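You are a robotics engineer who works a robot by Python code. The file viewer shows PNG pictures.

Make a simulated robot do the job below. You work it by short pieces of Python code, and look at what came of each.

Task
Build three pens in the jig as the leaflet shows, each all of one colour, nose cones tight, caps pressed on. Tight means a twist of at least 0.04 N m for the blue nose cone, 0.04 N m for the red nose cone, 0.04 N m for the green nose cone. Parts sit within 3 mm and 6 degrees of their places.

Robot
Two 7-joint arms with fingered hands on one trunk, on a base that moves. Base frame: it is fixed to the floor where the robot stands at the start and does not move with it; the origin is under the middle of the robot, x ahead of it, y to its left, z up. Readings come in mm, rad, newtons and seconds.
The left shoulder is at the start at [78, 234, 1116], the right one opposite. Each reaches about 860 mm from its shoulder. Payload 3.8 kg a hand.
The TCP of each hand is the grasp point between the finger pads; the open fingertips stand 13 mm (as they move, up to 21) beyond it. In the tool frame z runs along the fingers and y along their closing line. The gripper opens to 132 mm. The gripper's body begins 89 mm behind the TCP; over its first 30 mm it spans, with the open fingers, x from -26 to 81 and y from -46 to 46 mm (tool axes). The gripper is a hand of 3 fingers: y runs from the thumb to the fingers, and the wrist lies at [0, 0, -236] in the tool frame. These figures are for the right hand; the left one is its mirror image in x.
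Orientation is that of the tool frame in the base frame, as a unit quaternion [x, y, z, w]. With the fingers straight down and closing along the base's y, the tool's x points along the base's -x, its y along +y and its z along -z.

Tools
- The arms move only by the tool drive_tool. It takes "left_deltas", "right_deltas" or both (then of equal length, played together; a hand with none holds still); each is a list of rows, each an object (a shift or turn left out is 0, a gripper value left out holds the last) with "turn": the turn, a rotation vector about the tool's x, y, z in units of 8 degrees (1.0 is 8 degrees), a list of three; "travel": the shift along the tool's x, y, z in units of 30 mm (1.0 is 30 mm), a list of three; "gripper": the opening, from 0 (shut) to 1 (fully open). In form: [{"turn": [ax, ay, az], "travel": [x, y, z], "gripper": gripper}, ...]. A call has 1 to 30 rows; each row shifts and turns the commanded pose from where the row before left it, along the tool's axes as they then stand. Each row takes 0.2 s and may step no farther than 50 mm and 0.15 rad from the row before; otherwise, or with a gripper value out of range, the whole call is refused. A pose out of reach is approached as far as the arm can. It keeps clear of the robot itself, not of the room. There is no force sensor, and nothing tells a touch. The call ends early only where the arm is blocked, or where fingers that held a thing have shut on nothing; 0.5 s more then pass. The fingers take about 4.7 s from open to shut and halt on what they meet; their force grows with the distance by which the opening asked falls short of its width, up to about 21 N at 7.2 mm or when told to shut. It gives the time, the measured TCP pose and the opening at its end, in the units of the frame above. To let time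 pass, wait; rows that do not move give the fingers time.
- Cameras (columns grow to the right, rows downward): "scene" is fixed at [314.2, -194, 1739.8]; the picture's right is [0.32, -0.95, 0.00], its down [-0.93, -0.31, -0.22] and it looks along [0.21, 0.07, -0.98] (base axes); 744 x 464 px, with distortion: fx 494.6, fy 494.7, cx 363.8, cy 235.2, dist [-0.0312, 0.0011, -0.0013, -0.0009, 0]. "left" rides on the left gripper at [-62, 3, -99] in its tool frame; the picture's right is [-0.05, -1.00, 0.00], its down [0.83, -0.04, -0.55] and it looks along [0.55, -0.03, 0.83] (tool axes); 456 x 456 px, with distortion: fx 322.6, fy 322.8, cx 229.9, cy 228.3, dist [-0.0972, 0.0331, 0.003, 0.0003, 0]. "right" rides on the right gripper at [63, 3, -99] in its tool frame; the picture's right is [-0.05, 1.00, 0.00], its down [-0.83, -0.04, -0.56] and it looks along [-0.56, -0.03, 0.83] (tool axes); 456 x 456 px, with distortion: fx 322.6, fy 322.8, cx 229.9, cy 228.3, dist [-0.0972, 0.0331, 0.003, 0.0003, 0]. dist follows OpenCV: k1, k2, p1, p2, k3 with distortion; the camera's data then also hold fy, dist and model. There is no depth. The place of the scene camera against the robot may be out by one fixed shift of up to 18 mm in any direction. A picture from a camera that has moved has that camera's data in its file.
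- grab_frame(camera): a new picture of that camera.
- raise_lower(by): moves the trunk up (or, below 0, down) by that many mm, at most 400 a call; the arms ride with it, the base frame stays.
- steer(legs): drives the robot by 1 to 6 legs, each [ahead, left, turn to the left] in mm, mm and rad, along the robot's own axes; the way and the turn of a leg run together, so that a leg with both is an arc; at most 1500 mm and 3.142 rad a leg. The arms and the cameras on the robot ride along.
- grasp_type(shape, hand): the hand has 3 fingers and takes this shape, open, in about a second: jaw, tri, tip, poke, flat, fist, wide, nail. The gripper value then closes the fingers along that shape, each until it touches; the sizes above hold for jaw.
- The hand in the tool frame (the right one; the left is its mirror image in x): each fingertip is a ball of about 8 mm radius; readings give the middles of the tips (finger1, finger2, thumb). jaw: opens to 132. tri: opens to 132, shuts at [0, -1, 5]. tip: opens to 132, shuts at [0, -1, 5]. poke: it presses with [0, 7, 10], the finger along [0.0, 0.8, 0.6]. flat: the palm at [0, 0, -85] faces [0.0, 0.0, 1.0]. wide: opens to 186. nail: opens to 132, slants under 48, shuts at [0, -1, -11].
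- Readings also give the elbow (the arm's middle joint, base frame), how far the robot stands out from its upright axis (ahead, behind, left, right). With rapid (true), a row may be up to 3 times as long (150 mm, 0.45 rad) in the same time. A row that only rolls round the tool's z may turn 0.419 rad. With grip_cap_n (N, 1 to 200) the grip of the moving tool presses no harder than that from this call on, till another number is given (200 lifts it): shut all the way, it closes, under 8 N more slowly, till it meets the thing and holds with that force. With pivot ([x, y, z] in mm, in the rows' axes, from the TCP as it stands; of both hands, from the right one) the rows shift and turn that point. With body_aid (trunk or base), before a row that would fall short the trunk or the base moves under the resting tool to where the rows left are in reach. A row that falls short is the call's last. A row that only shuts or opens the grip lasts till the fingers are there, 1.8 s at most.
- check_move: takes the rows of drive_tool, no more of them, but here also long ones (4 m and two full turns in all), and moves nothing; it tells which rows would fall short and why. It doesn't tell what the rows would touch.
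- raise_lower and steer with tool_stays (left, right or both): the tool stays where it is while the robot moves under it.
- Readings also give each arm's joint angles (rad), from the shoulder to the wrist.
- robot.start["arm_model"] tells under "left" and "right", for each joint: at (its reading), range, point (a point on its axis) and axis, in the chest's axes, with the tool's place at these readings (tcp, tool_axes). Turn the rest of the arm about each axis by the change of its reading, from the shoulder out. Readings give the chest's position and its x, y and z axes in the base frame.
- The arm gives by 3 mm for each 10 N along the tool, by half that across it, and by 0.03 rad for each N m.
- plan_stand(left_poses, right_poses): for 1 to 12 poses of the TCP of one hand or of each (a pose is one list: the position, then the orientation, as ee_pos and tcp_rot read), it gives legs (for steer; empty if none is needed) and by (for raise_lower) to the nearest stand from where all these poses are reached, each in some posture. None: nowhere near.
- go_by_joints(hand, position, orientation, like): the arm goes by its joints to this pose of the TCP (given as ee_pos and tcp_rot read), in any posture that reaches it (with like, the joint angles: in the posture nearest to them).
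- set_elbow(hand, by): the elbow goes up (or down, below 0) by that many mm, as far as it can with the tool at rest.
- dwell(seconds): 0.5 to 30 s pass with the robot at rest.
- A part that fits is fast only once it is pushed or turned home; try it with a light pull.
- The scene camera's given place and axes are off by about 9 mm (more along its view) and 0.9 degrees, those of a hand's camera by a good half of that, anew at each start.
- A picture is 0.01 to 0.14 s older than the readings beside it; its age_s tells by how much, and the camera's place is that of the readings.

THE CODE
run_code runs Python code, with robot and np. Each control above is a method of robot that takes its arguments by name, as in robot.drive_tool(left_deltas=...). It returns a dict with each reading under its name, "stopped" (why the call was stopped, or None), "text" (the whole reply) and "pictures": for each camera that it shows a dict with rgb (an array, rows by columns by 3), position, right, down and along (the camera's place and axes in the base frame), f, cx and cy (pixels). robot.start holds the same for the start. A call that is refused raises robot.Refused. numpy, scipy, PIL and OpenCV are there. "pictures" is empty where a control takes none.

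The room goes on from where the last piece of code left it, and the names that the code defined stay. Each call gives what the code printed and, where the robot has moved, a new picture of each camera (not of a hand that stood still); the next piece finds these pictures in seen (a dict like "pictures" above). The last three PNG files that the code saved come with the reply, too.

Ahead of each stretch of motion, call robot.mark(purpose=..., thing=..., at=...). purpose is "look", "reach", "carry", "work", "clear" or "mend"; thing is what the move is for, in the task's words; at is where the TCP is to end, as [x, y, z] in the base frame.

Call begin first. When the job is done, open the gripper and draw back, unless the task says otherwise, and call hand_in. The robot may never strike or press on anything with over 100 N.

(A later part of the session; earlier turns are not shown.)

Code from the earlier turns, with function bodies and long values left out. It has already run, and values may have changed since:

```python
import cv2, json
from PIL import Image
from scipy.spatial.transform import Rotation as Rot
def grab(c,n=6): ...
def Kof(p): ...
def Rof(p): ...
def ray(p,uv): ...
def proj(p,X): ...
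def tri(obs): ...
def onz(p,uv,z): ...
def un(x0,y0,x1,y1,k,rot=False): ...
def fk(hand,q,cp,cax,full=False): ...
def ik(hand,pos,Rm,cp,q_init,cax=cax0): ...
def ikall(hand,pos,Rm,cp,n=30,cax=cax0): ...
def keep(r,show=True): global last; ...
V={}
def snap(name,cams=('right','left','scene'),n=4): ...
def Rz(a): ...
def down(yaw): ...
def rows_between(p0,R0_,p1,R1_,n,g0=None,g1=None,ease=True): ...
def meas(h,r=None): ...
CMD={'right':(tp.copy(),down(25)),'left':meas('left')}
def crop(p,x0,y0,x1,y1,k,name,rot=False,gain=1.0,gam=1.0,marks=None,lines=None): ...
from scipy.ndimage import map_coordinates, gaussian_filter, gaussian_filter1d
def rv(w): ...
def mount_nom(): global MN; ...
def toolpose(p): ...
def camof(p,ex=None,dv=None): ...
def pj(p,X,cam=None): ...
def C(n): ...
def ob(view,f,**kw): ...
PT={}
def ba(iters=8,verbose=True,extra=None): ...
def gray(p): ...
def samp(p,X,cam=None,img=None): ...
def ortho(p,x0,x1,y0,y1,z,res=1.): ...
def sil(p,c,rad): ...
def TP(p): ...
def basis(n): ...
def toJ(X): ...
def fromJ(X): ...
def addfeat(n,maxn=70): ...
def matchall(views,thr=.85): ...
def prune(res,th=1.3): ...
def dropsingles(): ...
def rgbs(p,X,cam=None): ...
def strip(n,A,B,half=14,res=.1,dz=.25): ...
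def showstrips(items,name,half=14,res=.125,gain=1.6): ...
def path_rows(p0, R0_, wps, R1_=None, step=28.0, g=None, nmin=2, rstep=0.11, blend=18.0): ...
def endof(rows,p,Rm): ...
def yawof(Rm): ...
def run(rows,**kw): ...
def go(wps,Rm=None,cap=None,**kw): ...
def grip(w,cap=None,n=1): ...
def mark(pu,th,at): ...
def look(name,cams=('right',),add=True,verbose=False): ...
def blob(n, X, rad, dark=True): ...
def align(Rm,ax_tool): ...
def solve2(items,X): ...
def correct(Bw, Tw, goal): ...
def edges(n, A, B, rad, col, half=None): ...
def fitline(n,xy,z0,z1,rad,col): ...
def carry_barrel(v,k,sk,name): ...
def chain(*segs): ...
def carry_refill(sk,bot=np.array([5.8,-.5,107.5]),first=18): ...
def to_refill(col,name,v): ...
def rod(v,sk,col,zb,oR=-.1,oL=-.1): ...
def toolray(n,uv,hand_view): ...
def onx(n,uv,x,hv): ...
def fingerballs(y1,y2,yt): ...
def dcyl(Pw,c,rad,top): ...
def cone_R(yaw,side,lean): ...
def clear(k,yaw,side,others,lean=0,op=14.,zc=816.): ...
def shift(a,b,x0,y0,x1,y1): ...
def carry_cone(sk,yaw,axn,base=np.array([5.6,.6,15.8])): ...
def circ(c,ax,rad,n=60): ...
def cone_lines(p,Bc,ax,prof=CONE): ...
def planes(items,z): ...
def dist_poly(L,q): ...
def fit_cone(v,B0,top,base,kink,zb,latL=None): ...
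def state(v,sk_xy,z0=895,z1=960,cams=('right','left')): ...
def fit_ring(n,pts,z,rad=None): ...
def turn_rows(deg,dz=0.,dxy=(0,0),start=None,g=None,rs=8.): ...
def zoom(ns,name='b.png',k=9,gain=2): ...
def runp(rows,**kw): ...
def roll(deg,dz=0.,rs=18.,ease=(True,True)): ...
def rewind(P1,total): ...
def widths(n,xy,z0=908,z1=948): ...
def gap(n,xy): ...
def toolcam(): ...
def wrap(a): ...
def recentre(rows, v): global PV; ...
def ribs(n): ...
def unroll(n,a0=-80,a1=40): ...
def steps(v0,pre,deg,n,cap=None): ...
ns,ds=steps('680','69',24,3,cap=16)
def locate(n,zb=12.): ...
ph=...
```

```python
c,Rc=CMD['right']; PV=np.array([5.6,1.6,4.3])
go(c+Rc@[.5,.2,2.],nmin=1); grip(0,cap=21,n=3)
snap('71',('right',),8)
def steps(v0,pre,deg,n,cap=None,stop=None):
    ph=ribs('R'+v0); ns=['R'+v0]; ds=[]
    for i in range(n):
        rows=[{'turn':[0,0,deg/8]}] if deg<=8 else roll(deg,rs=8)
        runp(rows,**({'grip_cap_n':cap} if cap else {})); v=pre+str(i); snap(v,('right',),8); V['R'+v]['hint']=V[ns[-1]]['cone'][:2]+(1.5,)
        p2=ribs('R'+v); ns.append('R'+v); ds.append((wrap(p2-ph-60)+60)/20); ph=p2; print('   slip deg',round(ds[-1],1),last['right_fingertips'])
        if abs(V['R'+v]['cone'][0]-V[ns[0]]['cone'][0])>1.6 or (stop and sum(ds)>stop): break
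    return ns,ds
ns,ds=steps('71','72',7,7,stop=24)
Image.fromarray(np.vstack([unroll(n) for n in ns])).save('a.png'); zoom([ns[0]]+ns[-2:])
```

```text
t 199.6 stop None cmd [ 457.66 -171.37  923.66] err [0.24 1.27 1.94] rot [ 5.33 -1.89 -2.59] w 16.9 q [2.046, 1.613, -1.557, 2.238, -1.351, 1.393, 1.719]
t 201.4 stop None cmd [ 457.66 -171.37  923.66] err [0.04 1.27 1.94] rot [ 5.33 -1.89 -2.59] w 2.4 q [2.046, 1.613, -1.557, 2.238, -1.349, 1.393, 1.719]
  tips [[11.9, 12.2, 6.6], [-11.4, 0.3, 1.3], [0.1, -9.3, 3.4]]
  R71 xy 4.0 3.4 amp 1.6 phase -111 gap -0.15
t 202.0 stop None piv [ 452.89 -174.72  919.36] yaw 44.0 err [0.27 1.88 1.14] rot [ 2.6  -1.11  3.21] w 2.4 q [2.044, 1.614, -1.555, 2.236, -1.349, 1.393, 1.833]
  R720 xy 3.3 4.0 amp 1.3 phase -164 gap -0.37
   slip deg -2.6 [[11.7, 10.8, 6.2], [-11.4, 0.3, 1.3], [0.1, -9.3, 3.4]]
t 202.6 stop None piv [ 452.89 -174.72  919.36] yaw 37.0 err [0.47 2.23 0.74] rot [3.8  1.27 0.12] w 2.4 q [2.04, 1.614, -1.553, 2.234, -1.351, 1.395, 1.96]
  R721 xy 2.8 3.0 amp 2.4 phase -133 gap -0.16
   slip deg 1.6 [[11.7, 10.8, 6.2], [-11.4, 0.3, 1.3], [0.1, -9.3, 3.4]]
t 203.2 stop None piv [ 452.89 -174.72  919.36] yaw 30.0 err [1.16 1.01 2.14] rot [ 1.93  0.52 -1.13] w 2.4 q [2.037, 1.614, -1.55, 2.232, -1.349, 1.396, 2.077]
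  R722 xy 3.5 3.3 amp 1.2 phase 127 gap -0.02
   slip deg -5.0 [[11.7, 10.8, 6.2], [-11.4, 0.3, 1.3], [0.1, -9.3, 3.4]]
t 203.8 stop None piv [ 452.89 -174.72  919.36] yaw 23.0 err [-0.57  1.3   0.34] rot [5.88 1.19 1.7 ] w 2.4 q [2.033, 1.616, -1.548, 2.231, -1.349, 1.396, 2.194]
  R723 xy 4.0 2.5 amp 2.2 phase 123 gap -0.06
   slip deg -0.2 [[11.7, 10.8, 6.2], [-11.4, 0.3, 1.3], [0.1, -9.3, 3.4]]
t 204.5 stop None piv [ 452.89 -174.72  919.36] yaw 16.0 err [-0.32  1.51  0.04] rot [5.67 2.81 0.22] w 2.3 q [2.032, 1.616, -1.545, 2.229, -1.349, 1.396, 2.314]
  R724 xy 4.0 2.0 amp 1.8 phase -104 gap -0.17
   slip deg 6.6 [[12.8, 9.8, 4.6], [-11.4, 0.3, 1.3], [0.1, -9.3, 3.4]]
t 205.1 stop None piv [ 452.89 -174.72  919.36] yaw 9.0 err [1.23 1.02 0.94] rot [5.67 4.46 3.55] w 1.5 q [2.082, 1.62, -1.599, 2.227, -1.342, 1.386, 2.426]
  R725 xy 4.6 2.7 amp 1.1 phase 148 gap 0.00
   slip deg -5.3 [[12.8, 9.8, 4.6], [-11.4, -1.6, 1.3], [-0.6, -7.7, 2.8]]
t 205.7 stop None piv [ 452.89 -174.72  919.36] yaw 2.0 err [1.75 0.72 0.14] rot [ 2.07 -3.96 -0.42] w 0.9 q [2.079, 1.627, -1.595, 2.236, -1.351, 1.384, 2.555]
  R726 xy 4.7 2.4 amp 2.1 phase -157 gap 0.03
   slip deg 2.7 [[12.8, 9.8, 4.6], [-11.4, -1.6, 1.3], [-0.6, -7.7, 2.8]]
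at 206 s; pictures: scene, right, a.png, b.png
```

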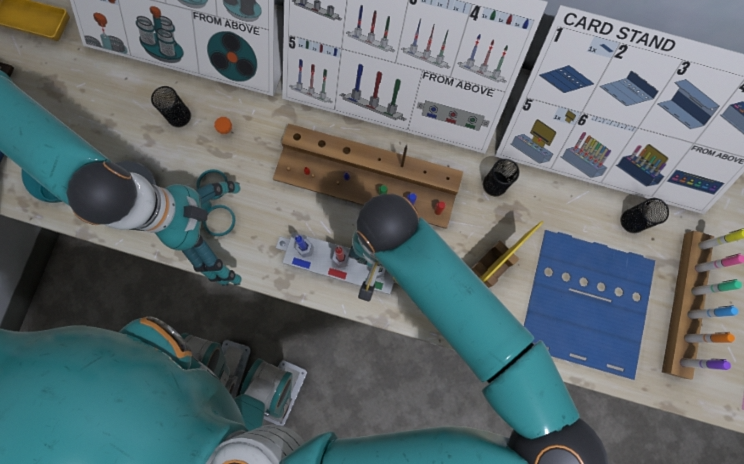

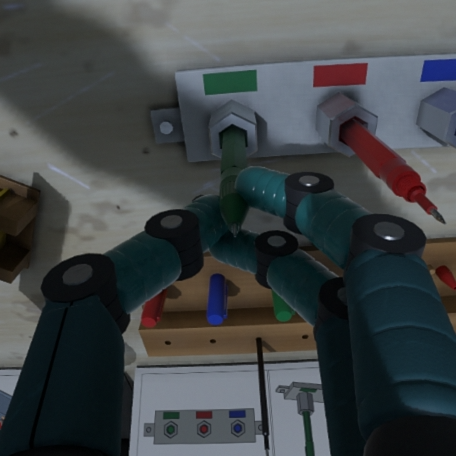

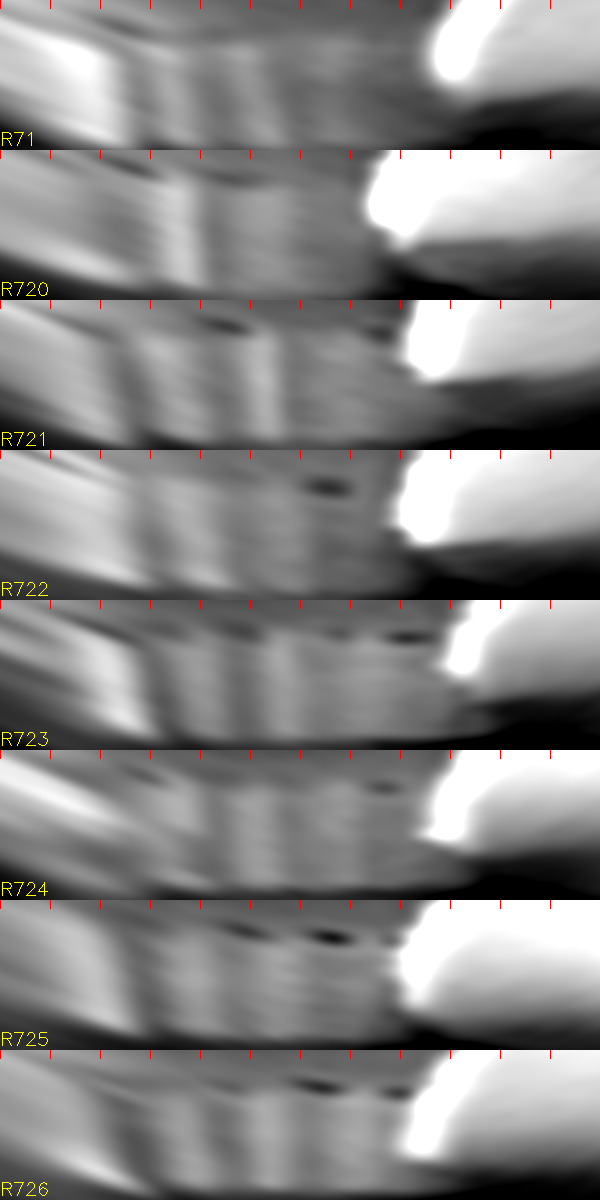

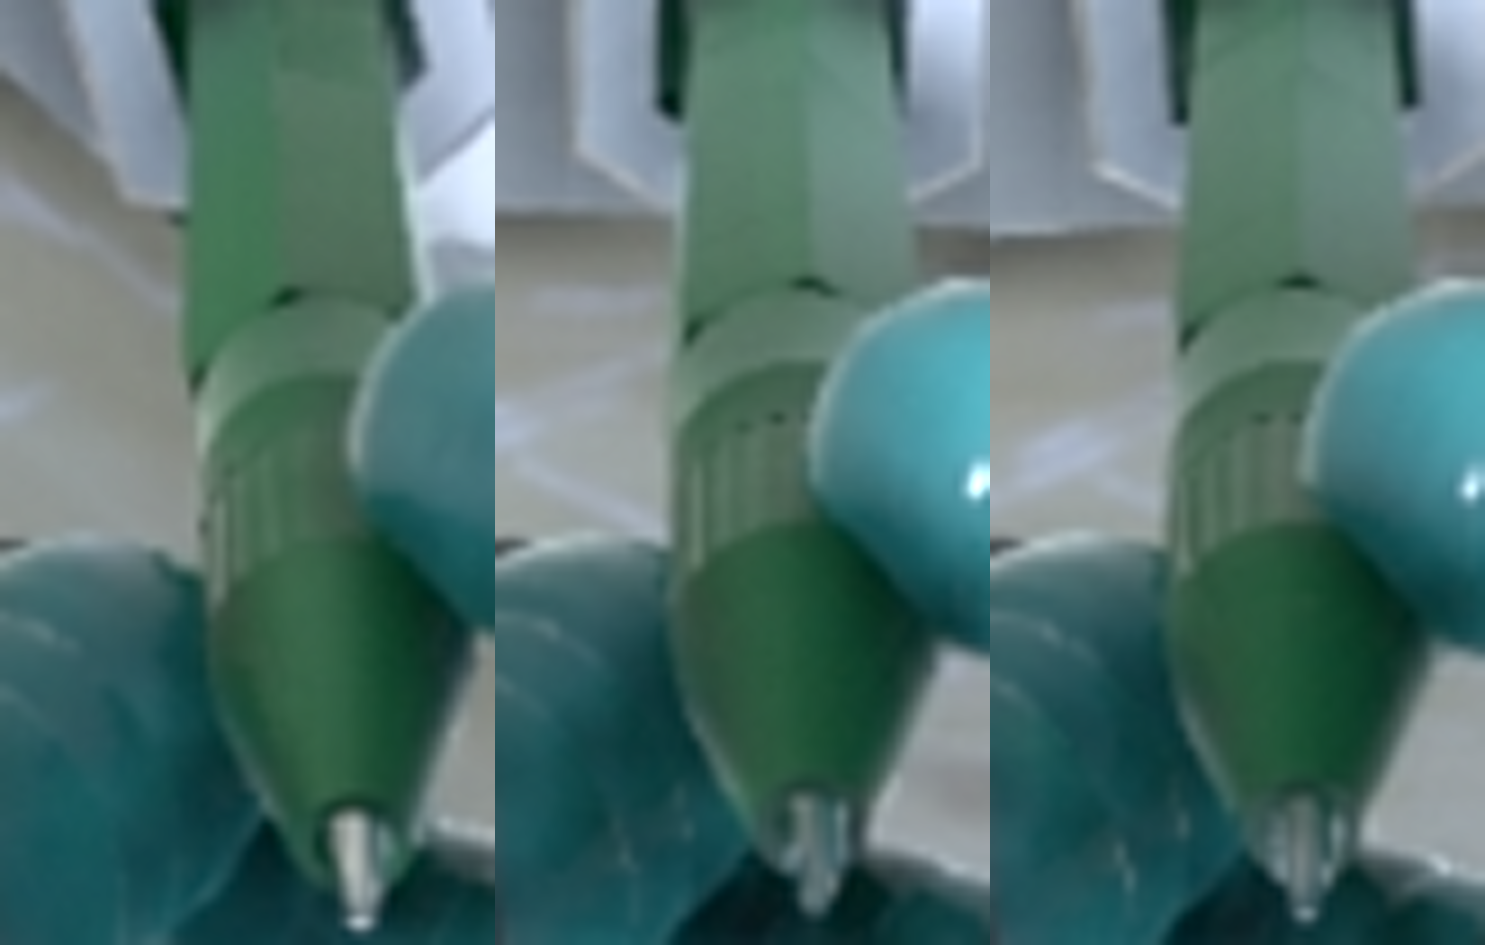

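```python
def locate(n,zb=None):
    p=V[n]; cam=toolcam(); Yl=p['avg'].mean(2); zb=zb or p.get('zb',11.5)
    def S(x,y,h,rad,th,o=1,img=Yl):
        uv=pj(p,np.stack(np.broadcast_arrays(x+rad*np.cos(th),y+rad*np.sin(th),zb-h),-1),cam); return map_coordinates(img,[uv[...,1],uv[...,0]],order=o)
    a=p['avg']; Lm=np.log(gaussian_filter(a.min(2),.4)+4)
    def score(X,Y):
        t1=np.radians(np.arange(-72,14,1.5)); t2=np.radians(np.arange(-60,14,1.5))
        return np.clip(S(X,Y,10.2,6.05,t1,img=Lm)-S(X,Y,10.2,5.55,t1,img=Lm),-.2,.35).mean(-1)+np.clip(S(X,Y,-6,5.95,t2,img=Lm)-S(X,Y,-6,5.45,t2,img=Lm),-.2,.35).mean(-1)
    x0,y0=6.5,2.
    for w,st in((4,.2),(.4,.02)):
        xs,ys=np.meshgrid(np.arange(x0-1.5*w,x0+1.5*w,st),np.arange(y0-w,y0+w,st),indexing='ij'); sc=score(xs[...,None],ys[...,None]); i=np.unravel_index(sc.argmax(),sc.shape); x0,y0=xs[i],ys[i]
    return x0,y0,S
seq=['R64','R650','R651','R652','R653','R66','R670','R671','R680','R690','R691','R692','R70','R71']+['R72%d'%i for i in range(7)]
for n in seq:
    ph=ribs(n); y=yawof(V[n]['r']['cmd'][1]); print('        yaw %.0f in hand %.1f  world %.1f'%(y,(-ph/20)%18,(-ph/20-y)%18))
Image.fromarray(np.vstack([unroll(n) for n in seq[-8:]])).save('a.png')
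Image.fromarray(np.vstack([np.hstack([crop(V[n],216,162,246,204,12,None,gain=2.6,gam=1.1) for n in row]) for row in(seq[-8:-4],seq[-4:])])).save('b.png')
```

```text
R64 xy 5.8 2.9 amp 1.4 phase 62 gap 0.46
        yaw 112 in hand 14.9  world 10.9
  R650 xy 10.9 3.8 amp 0.3 phase 59 gap -0.44
        yaw 85 in hand 15.0  world 2.1
  R651 xy 5.9 3.6 amp 2.0 phase -140 gap 0.35
        yaw 58 in hand 7.0  world 3.1
  R652 xy 5.8 3.6 amp 2.1 phase -138 gap 0.15
        yaw 31 in hand 6.9  world 12.0
  R653 xy 5.9 3.4 amp 2.4 phase -160 gap 0.16
        yaw 4 in hand 8.0  world 4.0
  R66 xy 6.5 2.6 amp 1.9 phase 95 gap 0.13
        yaw -156 in hand 13.2  world 7.3
  R670 xy 6.0 1.3 amp 0.9 phase -85 gap 0.16
        yaw 177 in hand 4.3  world 7.3
  R671 xy 6.4 2.2 amp 1.5 phase 127 gap 0.05
        yaw 150 in hand 11.6  world 5.7
  R680 xy 6.5 2.3 amp 1.4 phase -53 gap -0.02
        yaw 123 in hand 2.7  world 5.7
  R690 xy 6.4 2.2 amp 2.1 phase 104 gap -0.05
        yaw 99 in hand 12.8  world 3.8
  R691 xy 9.3 1.1 amp 1.8 phase -126 gap -0.14
        yaw 75 in hand 6.3  world 3.3
  R692 xy 11.4 -0.1 amp 1.8 phase -124 gap -0.16
        yaw 51 in hand 6.2  world 9.3
  R70 xy 6.3 1.7 amp 1.8 phase -114 gap -0.02
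        yaw 51 in hand 5.7  world 8.7
  R71 xy 4.3 3.6 amp 1.6 phase -82 gap -0.16
        yaw 51 in hand 4.1  world 7.2
  R720 xy 3.8 3.8 amp 1.7 phase 133 gap -0.15
        yaw 44 in hand 11.3  world 3.3
  R721 xy 3.5 3.3 amp 2.5 phase -63 gap -0.15
        yaw 37 in hand 3.2  world 2.2
  R722 xy 3.6 1.7 amp 1.5 phase 68 gap 0.03
        yaw 30 in hand 14.6  world 2.6
  R723 xy 4.5 2.6 amp 2.2 phase 166 gap -0.01
        yaw 23 in hand 9.7  world 4.7
  R724 xy 4.5 2.0 amp 1.8 phase -97 gap -0.14
        yaw 16 in hand 4.9  world 6.9
  R725 xy 4.9 2.3 amp 1.7 phase 33 gap 0.01
        yaw 9 in hand 16.3  world 7.4
  R726 xy 4.9 2.3 amp 2.2 phase 162 gap 0.01
        yaw 2 in hand 9.9  world 7.9
at 206 s; pictures: a.png, b.png
```

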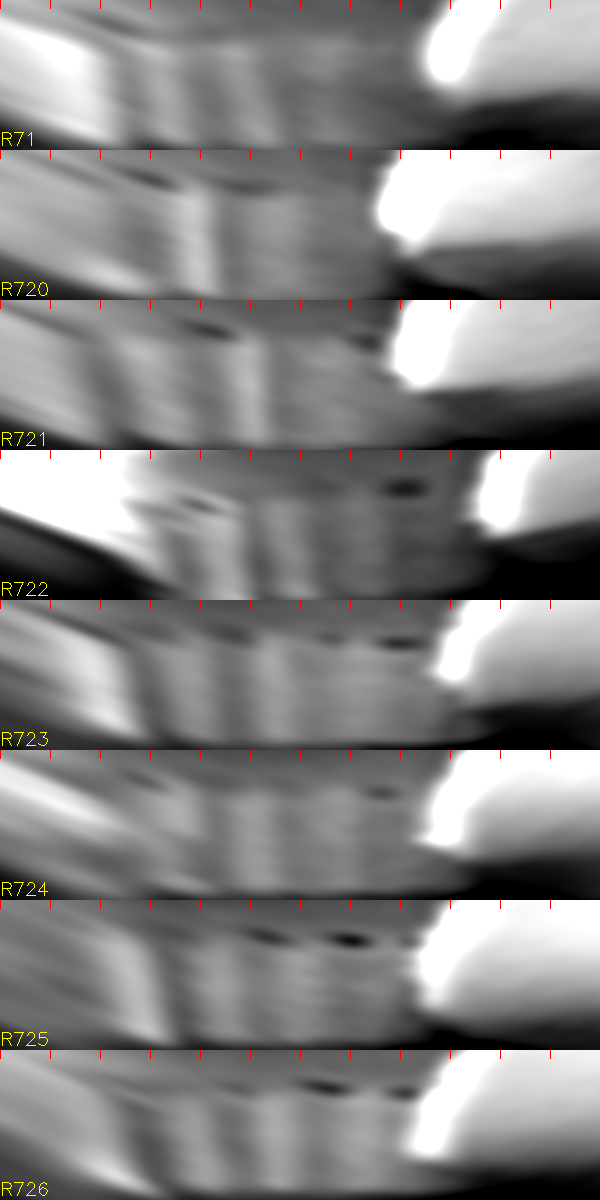

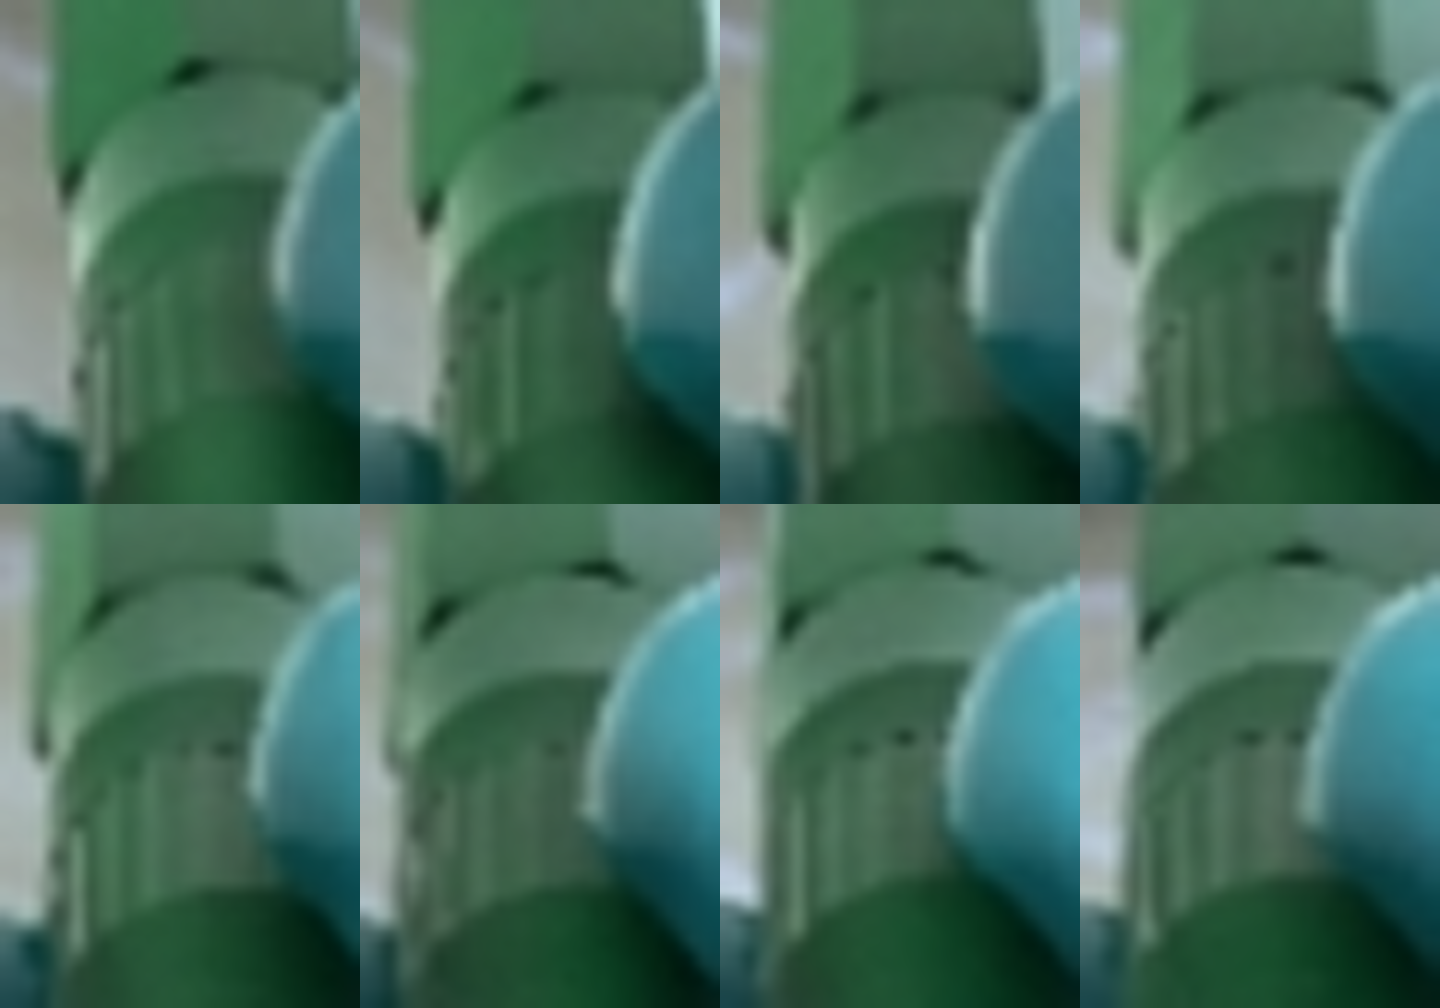

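```python
c=CMD['right'][0]; mark('clear','green nose cone',np.r_[c[:2],964]); grip(15)
go(np.r_[c[:2],964],step=14)
def cone_R2(yaw,ax=np.array([.0,-.065,1])):
    ax=ax/np.linalg.norm(ax); return align(down(yaw),ax),ax
CG=np.array([6.2,1.0,4.3])
def to_cone(k,yaw,name,v):
    c=CMD['right'][0]; Rn,axn=cone_R2(yaw); tgt=np.r_[PT[k][:2],PT[k][2]-14.2]-Rn@CG; d=(tgt-c)*[1,1,0]; d/=np.linalg.norm(d)
    mark('reach',name,tgt)
    rows=chain(([np.r_[(c+12*d)[:2],970],np.r_[(c+85*d)[:2],970],np.r_[tgt[:2],905],tgt+[-.8,-.5,22]],Rn,dict(step=22,blend=35,rstep=.105)))
    tx=robot.check_move(right_deltas=rows)['text']; assert 'every row' in tx,tx
    run(rows); look(v,('right','left')); t,Rm=TP(V['R'+v]); uv,X,rad=blob('R'+v,PT[k],1.3); print(X-PT[k],rad,'cmd err',t-CMD['right'][0],'to go',tgt-t)
    showstrips([(n+v,np.r_[PT[k][:2],798],np.r_[PT[k][:2],860]) for n in'RL'],'a.png',half=25,res=.08,gain=2)
    return tgt,axn
print([clear('nr',y,1,[],-3,15,818.5) for y in(25,30,35,40)])
tgt,axn=to_cone('nr',32,'red nose cone','73')
showstrips([('L73',np.r_[PT[k][:2],835],np.r_[PT[k][:2],955]) for k in('sb','sr','sg')],'c.png',half=14,res=.12)
```

```text
t 206.8 stop None cmd [ 458.55 -176.12  923.66] err [1.85 1.92 1.74] rot [ 4.1  -5.93 -0.42] w 16.8 q [2.079, 1.625, -1.593, 2.234, -1.351, 1.384, 2.557]
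  tips [[11.7, 18.1, 5.4], [-12.2, 11.9, 3.7], [-0.6, -16.7, 4.1]]
t 207.8 stop None cmd [ 458.55 -176.12  964.  ] err [1.05 0.82 1.5 ] rot [ 2.1  -5.96  1.58] w 16.5 q [2.142, 1.642, -1.531, 2.206, -1.262, 1.482, 2.534]
[(4.3, 'p2', 2.9), (5.3, 'p2', 2.9), (6.2, 'p1', 2.9), (4.9, 'p1', 2.9)]
t 211.0 stop None cmd [593.91  20.   845.09] err [0.79 1.9  3.01] rot [ 3.25 -5.29  3.12] w 16.5 q [1.981, 0.848, -1.574, 1.548, -1.375, 1.295, 2.1]
R73 n 10 tcp [594.5   22.15 847.79] z [-29.65  56.72] yaw 32.18 dv [-0.17 -0.04 -0.18 -0.4   0.02  0.31]
L73 n 41 tcp [411.13  61.58 958.33] z [ 133.94 -368.8 ] yaw 109.99 dv [ 0.14  0.72 -0.37  0.42 -0.45  0.84]
EXr [ 2.79  0.97 -7.42  3.36 -8.56 -1.49] tz 800.73
[-0.02 -0.32  0.  ] 1.3342885197129375 cmd err [0.6  2.15 2.7 ] to go [  0.2   -1.65 -24.7 ]
at 211 s; pictures: scene, right, a.png, c.png
```

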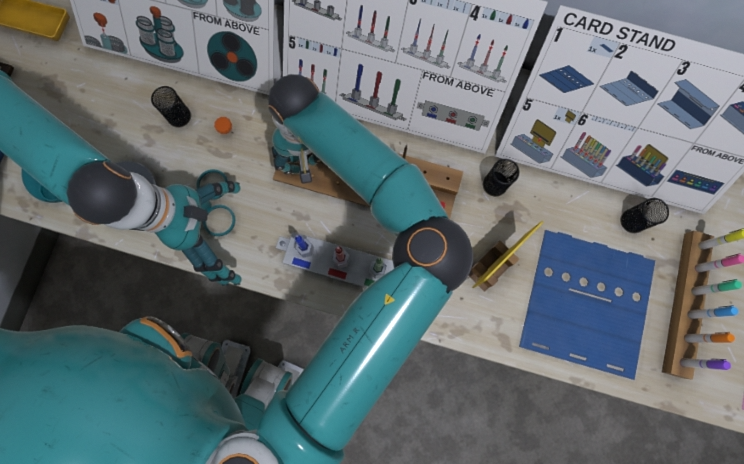

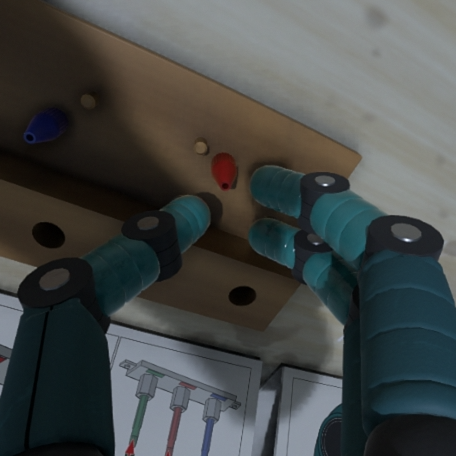

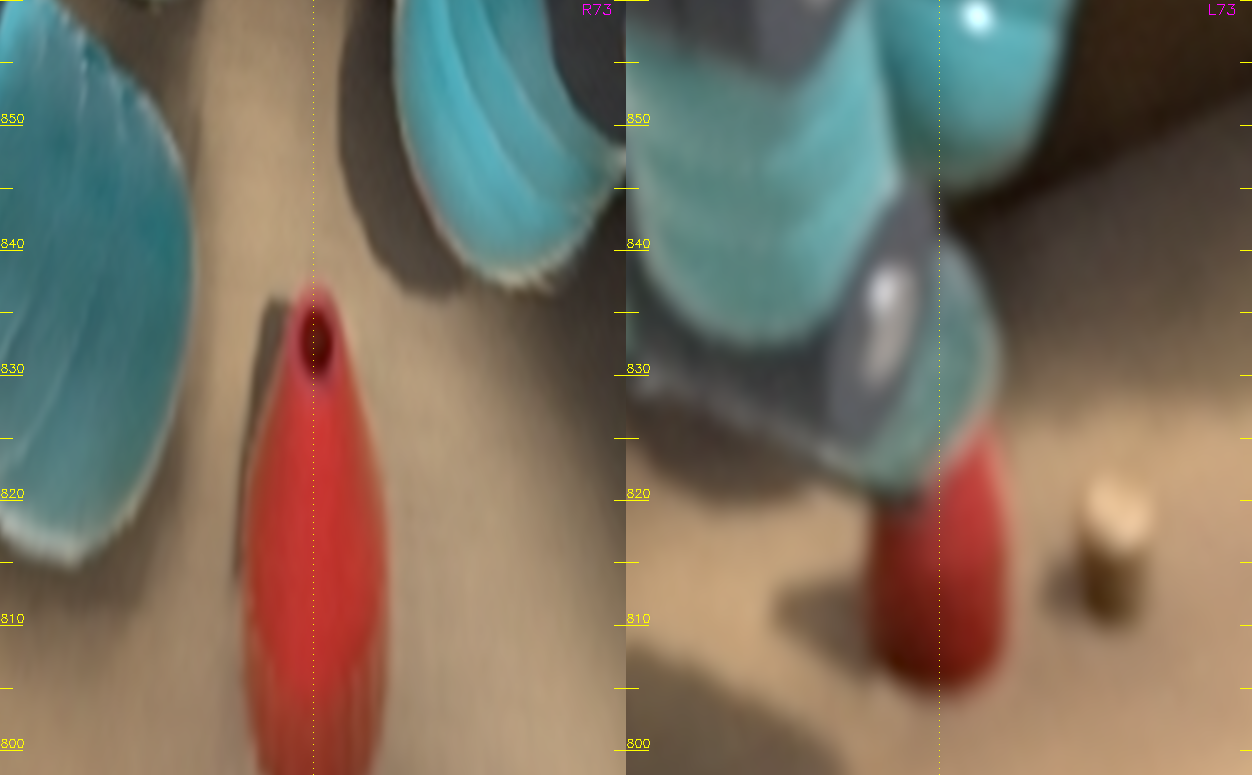

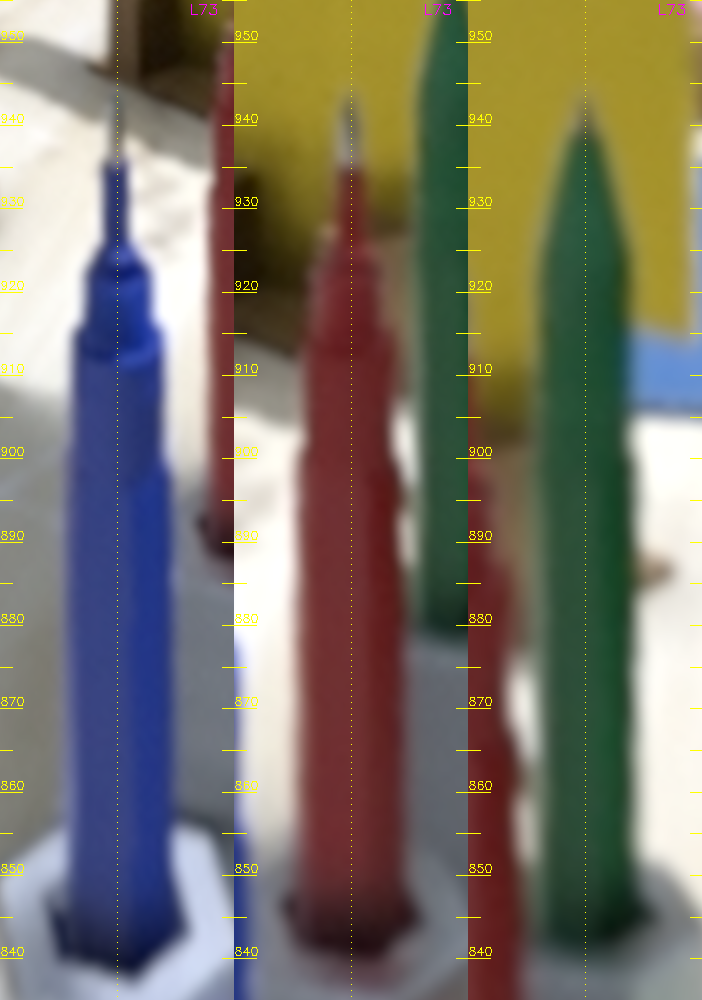

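```python
def cone_check(k,v):
    look(v,('right',),add=False); t,Rm=TP(V['R'+v]); uv,X,rad=blob('R'+v,PT[k],1.3); e=Rm.T@(X-[0,0,14.2]-t); print(X-PT[k],round(rad,2),'cmd err',t-CMD['right'][0],'in tool',e,uv); return e
c=CMD['right'][0]; d=np.array([.2,-1.7,0])
go([c+d-[0,0,5],c+d-[0,0,24]],step=5)
e=cone_check('nr','74'); zoom(['R43','R74'])
```

```text
t 212.2 stop None cmd [594.11  18.3  821.09] err [1.19 0.8  2.41] rot [-0.12 -8.27  0.62] w 16.5 q [1.943, 0.838, -1.588, 1.541, -1.408, 1.258, 2.098]
R74 n 3 tcp [594.37  18.89 823.17] z [-28.37  54.75] yaw 32.01 dv [ 0.15 -0.22  0.12  0.06 -0.13 -0.31]
EXr [ 2.78  0.96 -7.51  3.38 -8.51 -1.52] tz 800.81
[-0.36 -0.07  0.  ] 1.32 cmd err [0.27 0.59 2.08] in tool [5.42 2.34 4.36] [236.71 220.11]
at 212 s; pictures: scene, right, b.png
```

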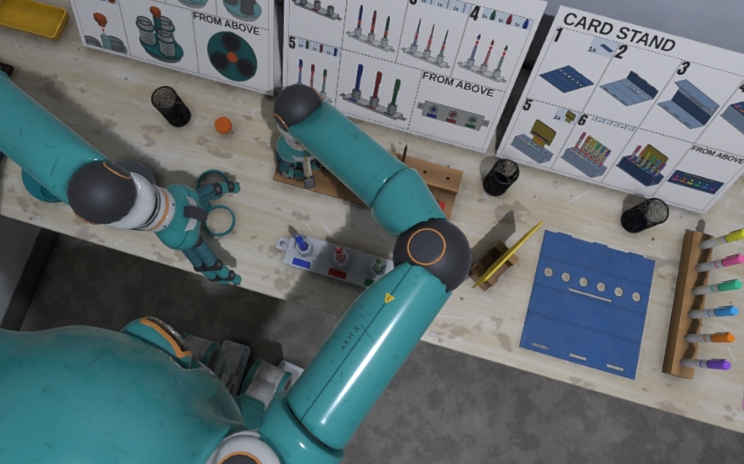

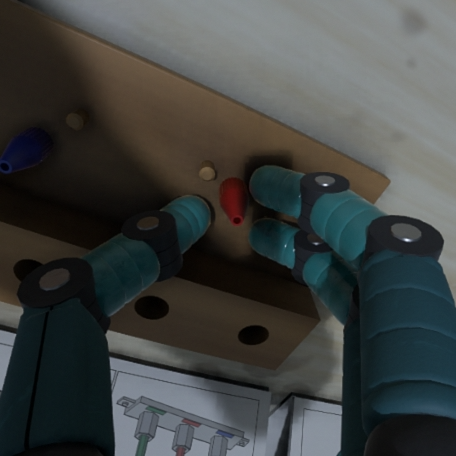

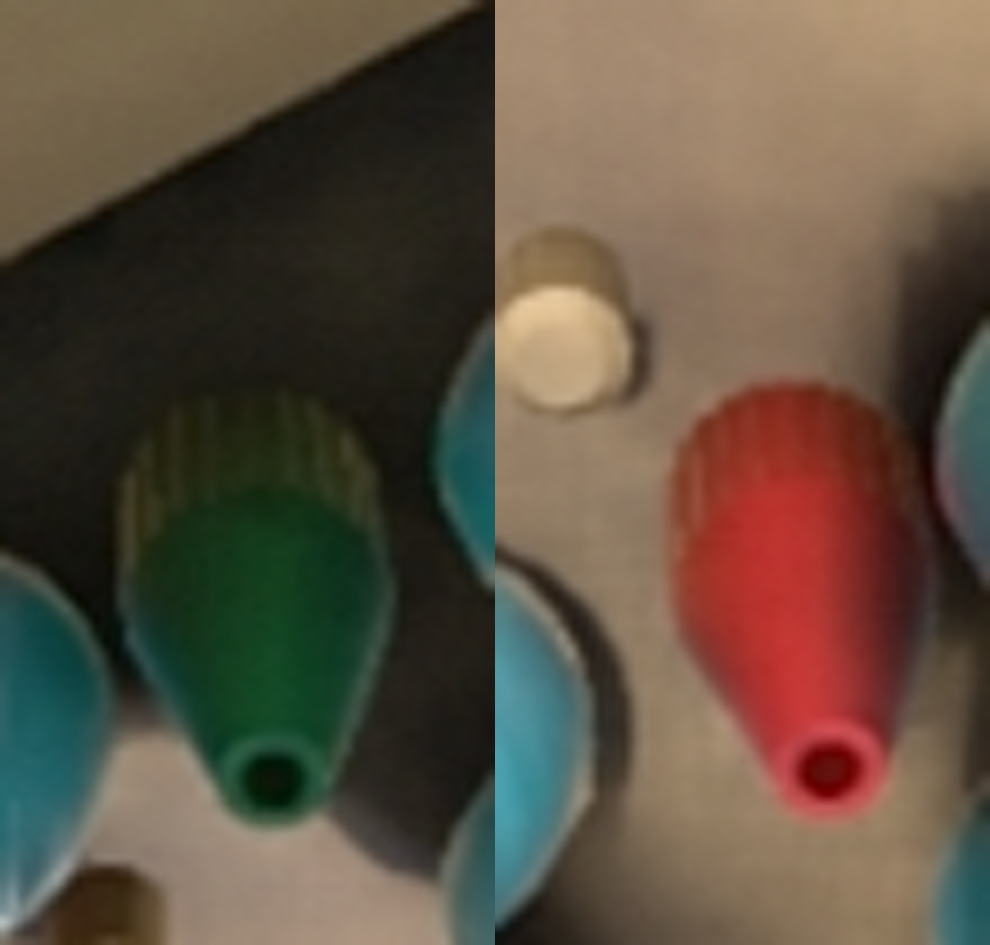

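```python
c,Rc=CMD['right']; d=Rc@[-.8,1.1,0]; d[2]=0
go(c+d,nmin=1); grip(0,cap=6,n=3); snap('75',('right',))
mark('carry','red nose cone',np.r_[PT['sr'][:2],932])
go(CMD['right'][0]+[0,0,10],step=4); snap('76',('right',)); print(last['right_fingertips']); zoom(['R45','R75','R76'])
```

```text
t 212.7 stop None cmd [594.2   19.65 821.09] err [0.3  0.85 2.91] rot [-0.69 -6.29 -1.24] w 15.0 q [1.944, 0.833, -1.588, 1.538, -1.407, 1.26, 2.1]
t 214.2 stop None cmd [594.2   19.65 821.09] err [0.3  0.95 2.71] rot [ 1.25 -5.8   0.66] w 0.0 q [1.943, 0.833, -1.588, 1.536, -1.407, 1.258, 2.098]
  tips [[12.2, 12.2, 5.9], [-12.8, 3.6, 3.5], [0.0, -7.9, 4.8]]
t 215.2 stop None cmd [594.2   19.65 831.09] err [-0.    0.65  3.01] rot [ 1.25 -5.8   0.66] w 0.0 q [1.957, 0.84, -1.58, 1.541, -1.396, 1.274, 2.1]
[[12.2, 12.2, 5.9], [-12.8, 3.6, 3.5], [0.0, -7.9, 4.8]]
at 215 s; pictures: scene, right, b.png
```

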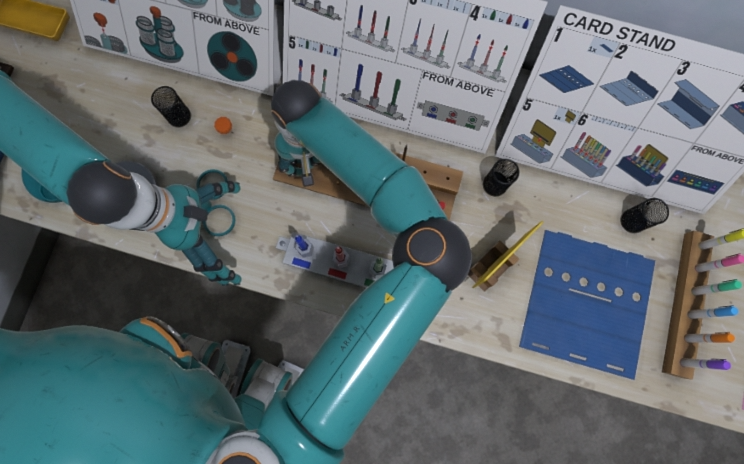

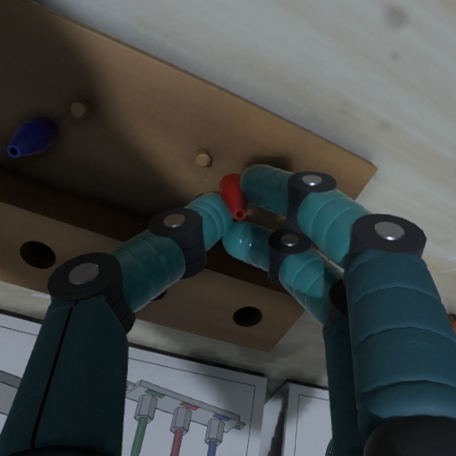

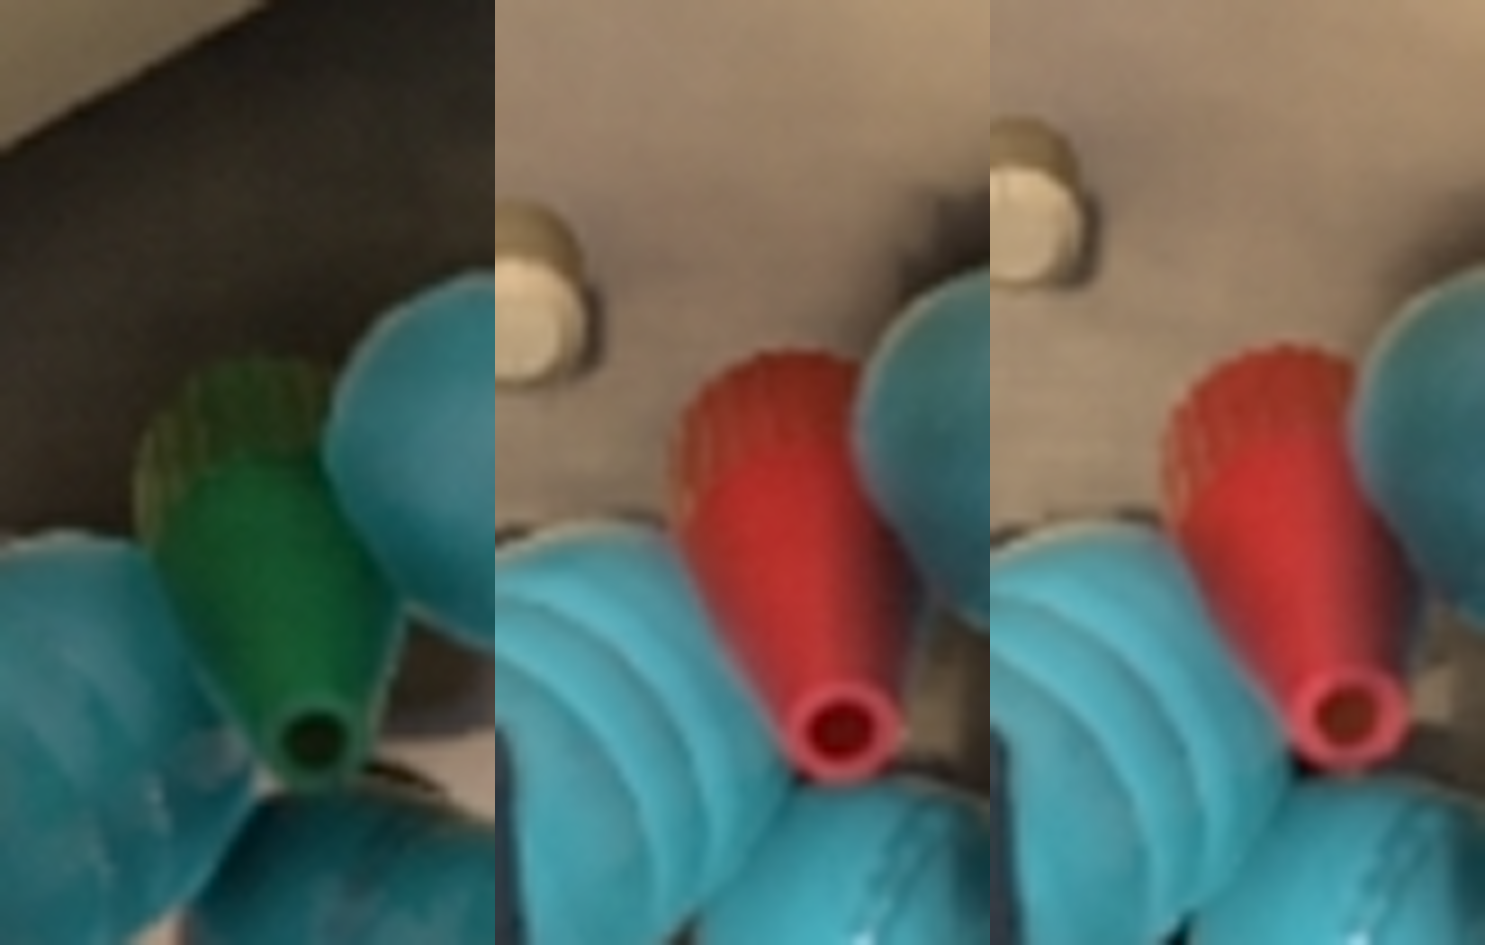

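```python
def spin_rows(p0,R0_,wps,R1_,spin,n,blend=40):
    rr=path_rows(p0,R0_,wps,None,step=1e3,nmin=n,blend=blend); w=Rot.from_matrix((Rz(spin)@R0_).T@R1_).as_rotvec(); out=[]; pp,Rp=p0,R0_
    for i in range(1,n+1):
        p=endof(rr[:i],p0,R0_)[0]; u=i/n; u=.5*u+.5*(3*u*u-2*u**3); Rn=Rz(spin*u)@R0_@rv(w*u)
        out.append({'travel':list(map(float,Rp.T@(p-pp)/30)),'turn':list(map(float,np.degrees(Rot.from_matrix(Rp.T@Rn).as_rotvec())/8))}); pp,Rp=p,Rn
    return out
fz=un(200,135,255,240,9); t,Rm=TP(V['R76'])
Bc,ax=fit_cone('76',PT['nr'],fz(357,718),[fz(295,344),fz(210,380),fz(171,460)],[fz(300,441),fz(225,472)],t[2]-14.4)
HB=Rm.T@(Bc-t); HA=Rm.T@ax; print(HB,HA)
def carry_cone(sk,yaw):
    c,Rc=CMD['right']; Rg=align(down(yaw),-HA); tgt=np.r_[PT[sk][:2]-[.6,1.],951.5]-Rg@HB; spin=(yaw-yawof(Rc))%360
    d=(c-tgt)*[1,1,0]; d/=np.linalg.norm(d)
    rows=path_rows(c,Rc,[np.r_[c[:2],862]],step=11); p_,R_=endof(rows,c,Rc)
    rows+=spin_rows(p_,R_,[np.r_[c[:2],930],np.r_[(tgt+d*120)[:2],976],np.r_[(tgt+d*12)[:2],976],tgt],Rg,spin,int(max(17,spin/9)))
    tx=robot.check_move(right_deltas=rows)['text']; assert 'every row' in tx,tx
    run(rows,**({'rapid':True} if spin>105 else {}))
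carry_cone('sr',262)
look('77',('right','left')); sk=PT['sr']; A=np.r_[sk[:2],905];B=np.r_[sk[:2],995]
showstrips([('R77',A,B),('L77',A,B)],'a.png',half=20,res=.08); zoom(['R76','R77'],k=12,gain=1.6)
```

```text
res [-0.04  0.03  0.11 -0.04 -0.09 -0.53  0.48 -0.  ]
[ 6.83  1.79 14.5 ] [ 0.02  0.1  -0.99]
t 221.2 stop None cmd [ 444.31 -112.14  965.58] err [0.59 1.34 2.02] rot [-0.52 -0.62 -0.7 ] w 0.0 q [1.894, 1.489, -1.148, 2.344, -1.354, 1.541, -1.689]
R77 n 25 tcp [ 444.75 -111.07  967.37] z [103.35   9.46] yaw -98.03 dv [-0.38 -0.63  0.03 -0.75  0.41 -0.36]
L77 n 52 tcp [411.01  61.41 958.31] z [ 133.81 -368.96] yaw 109.99 dv [ 0.12  0.61 -0.39  0.29 -0.37  0.85]
EXr [ 2.75  0.96 -7.68  3.36 -8.49 -1.55] tz 800.99
at 221 s; pictures: scene, right, a.png, b.png
```

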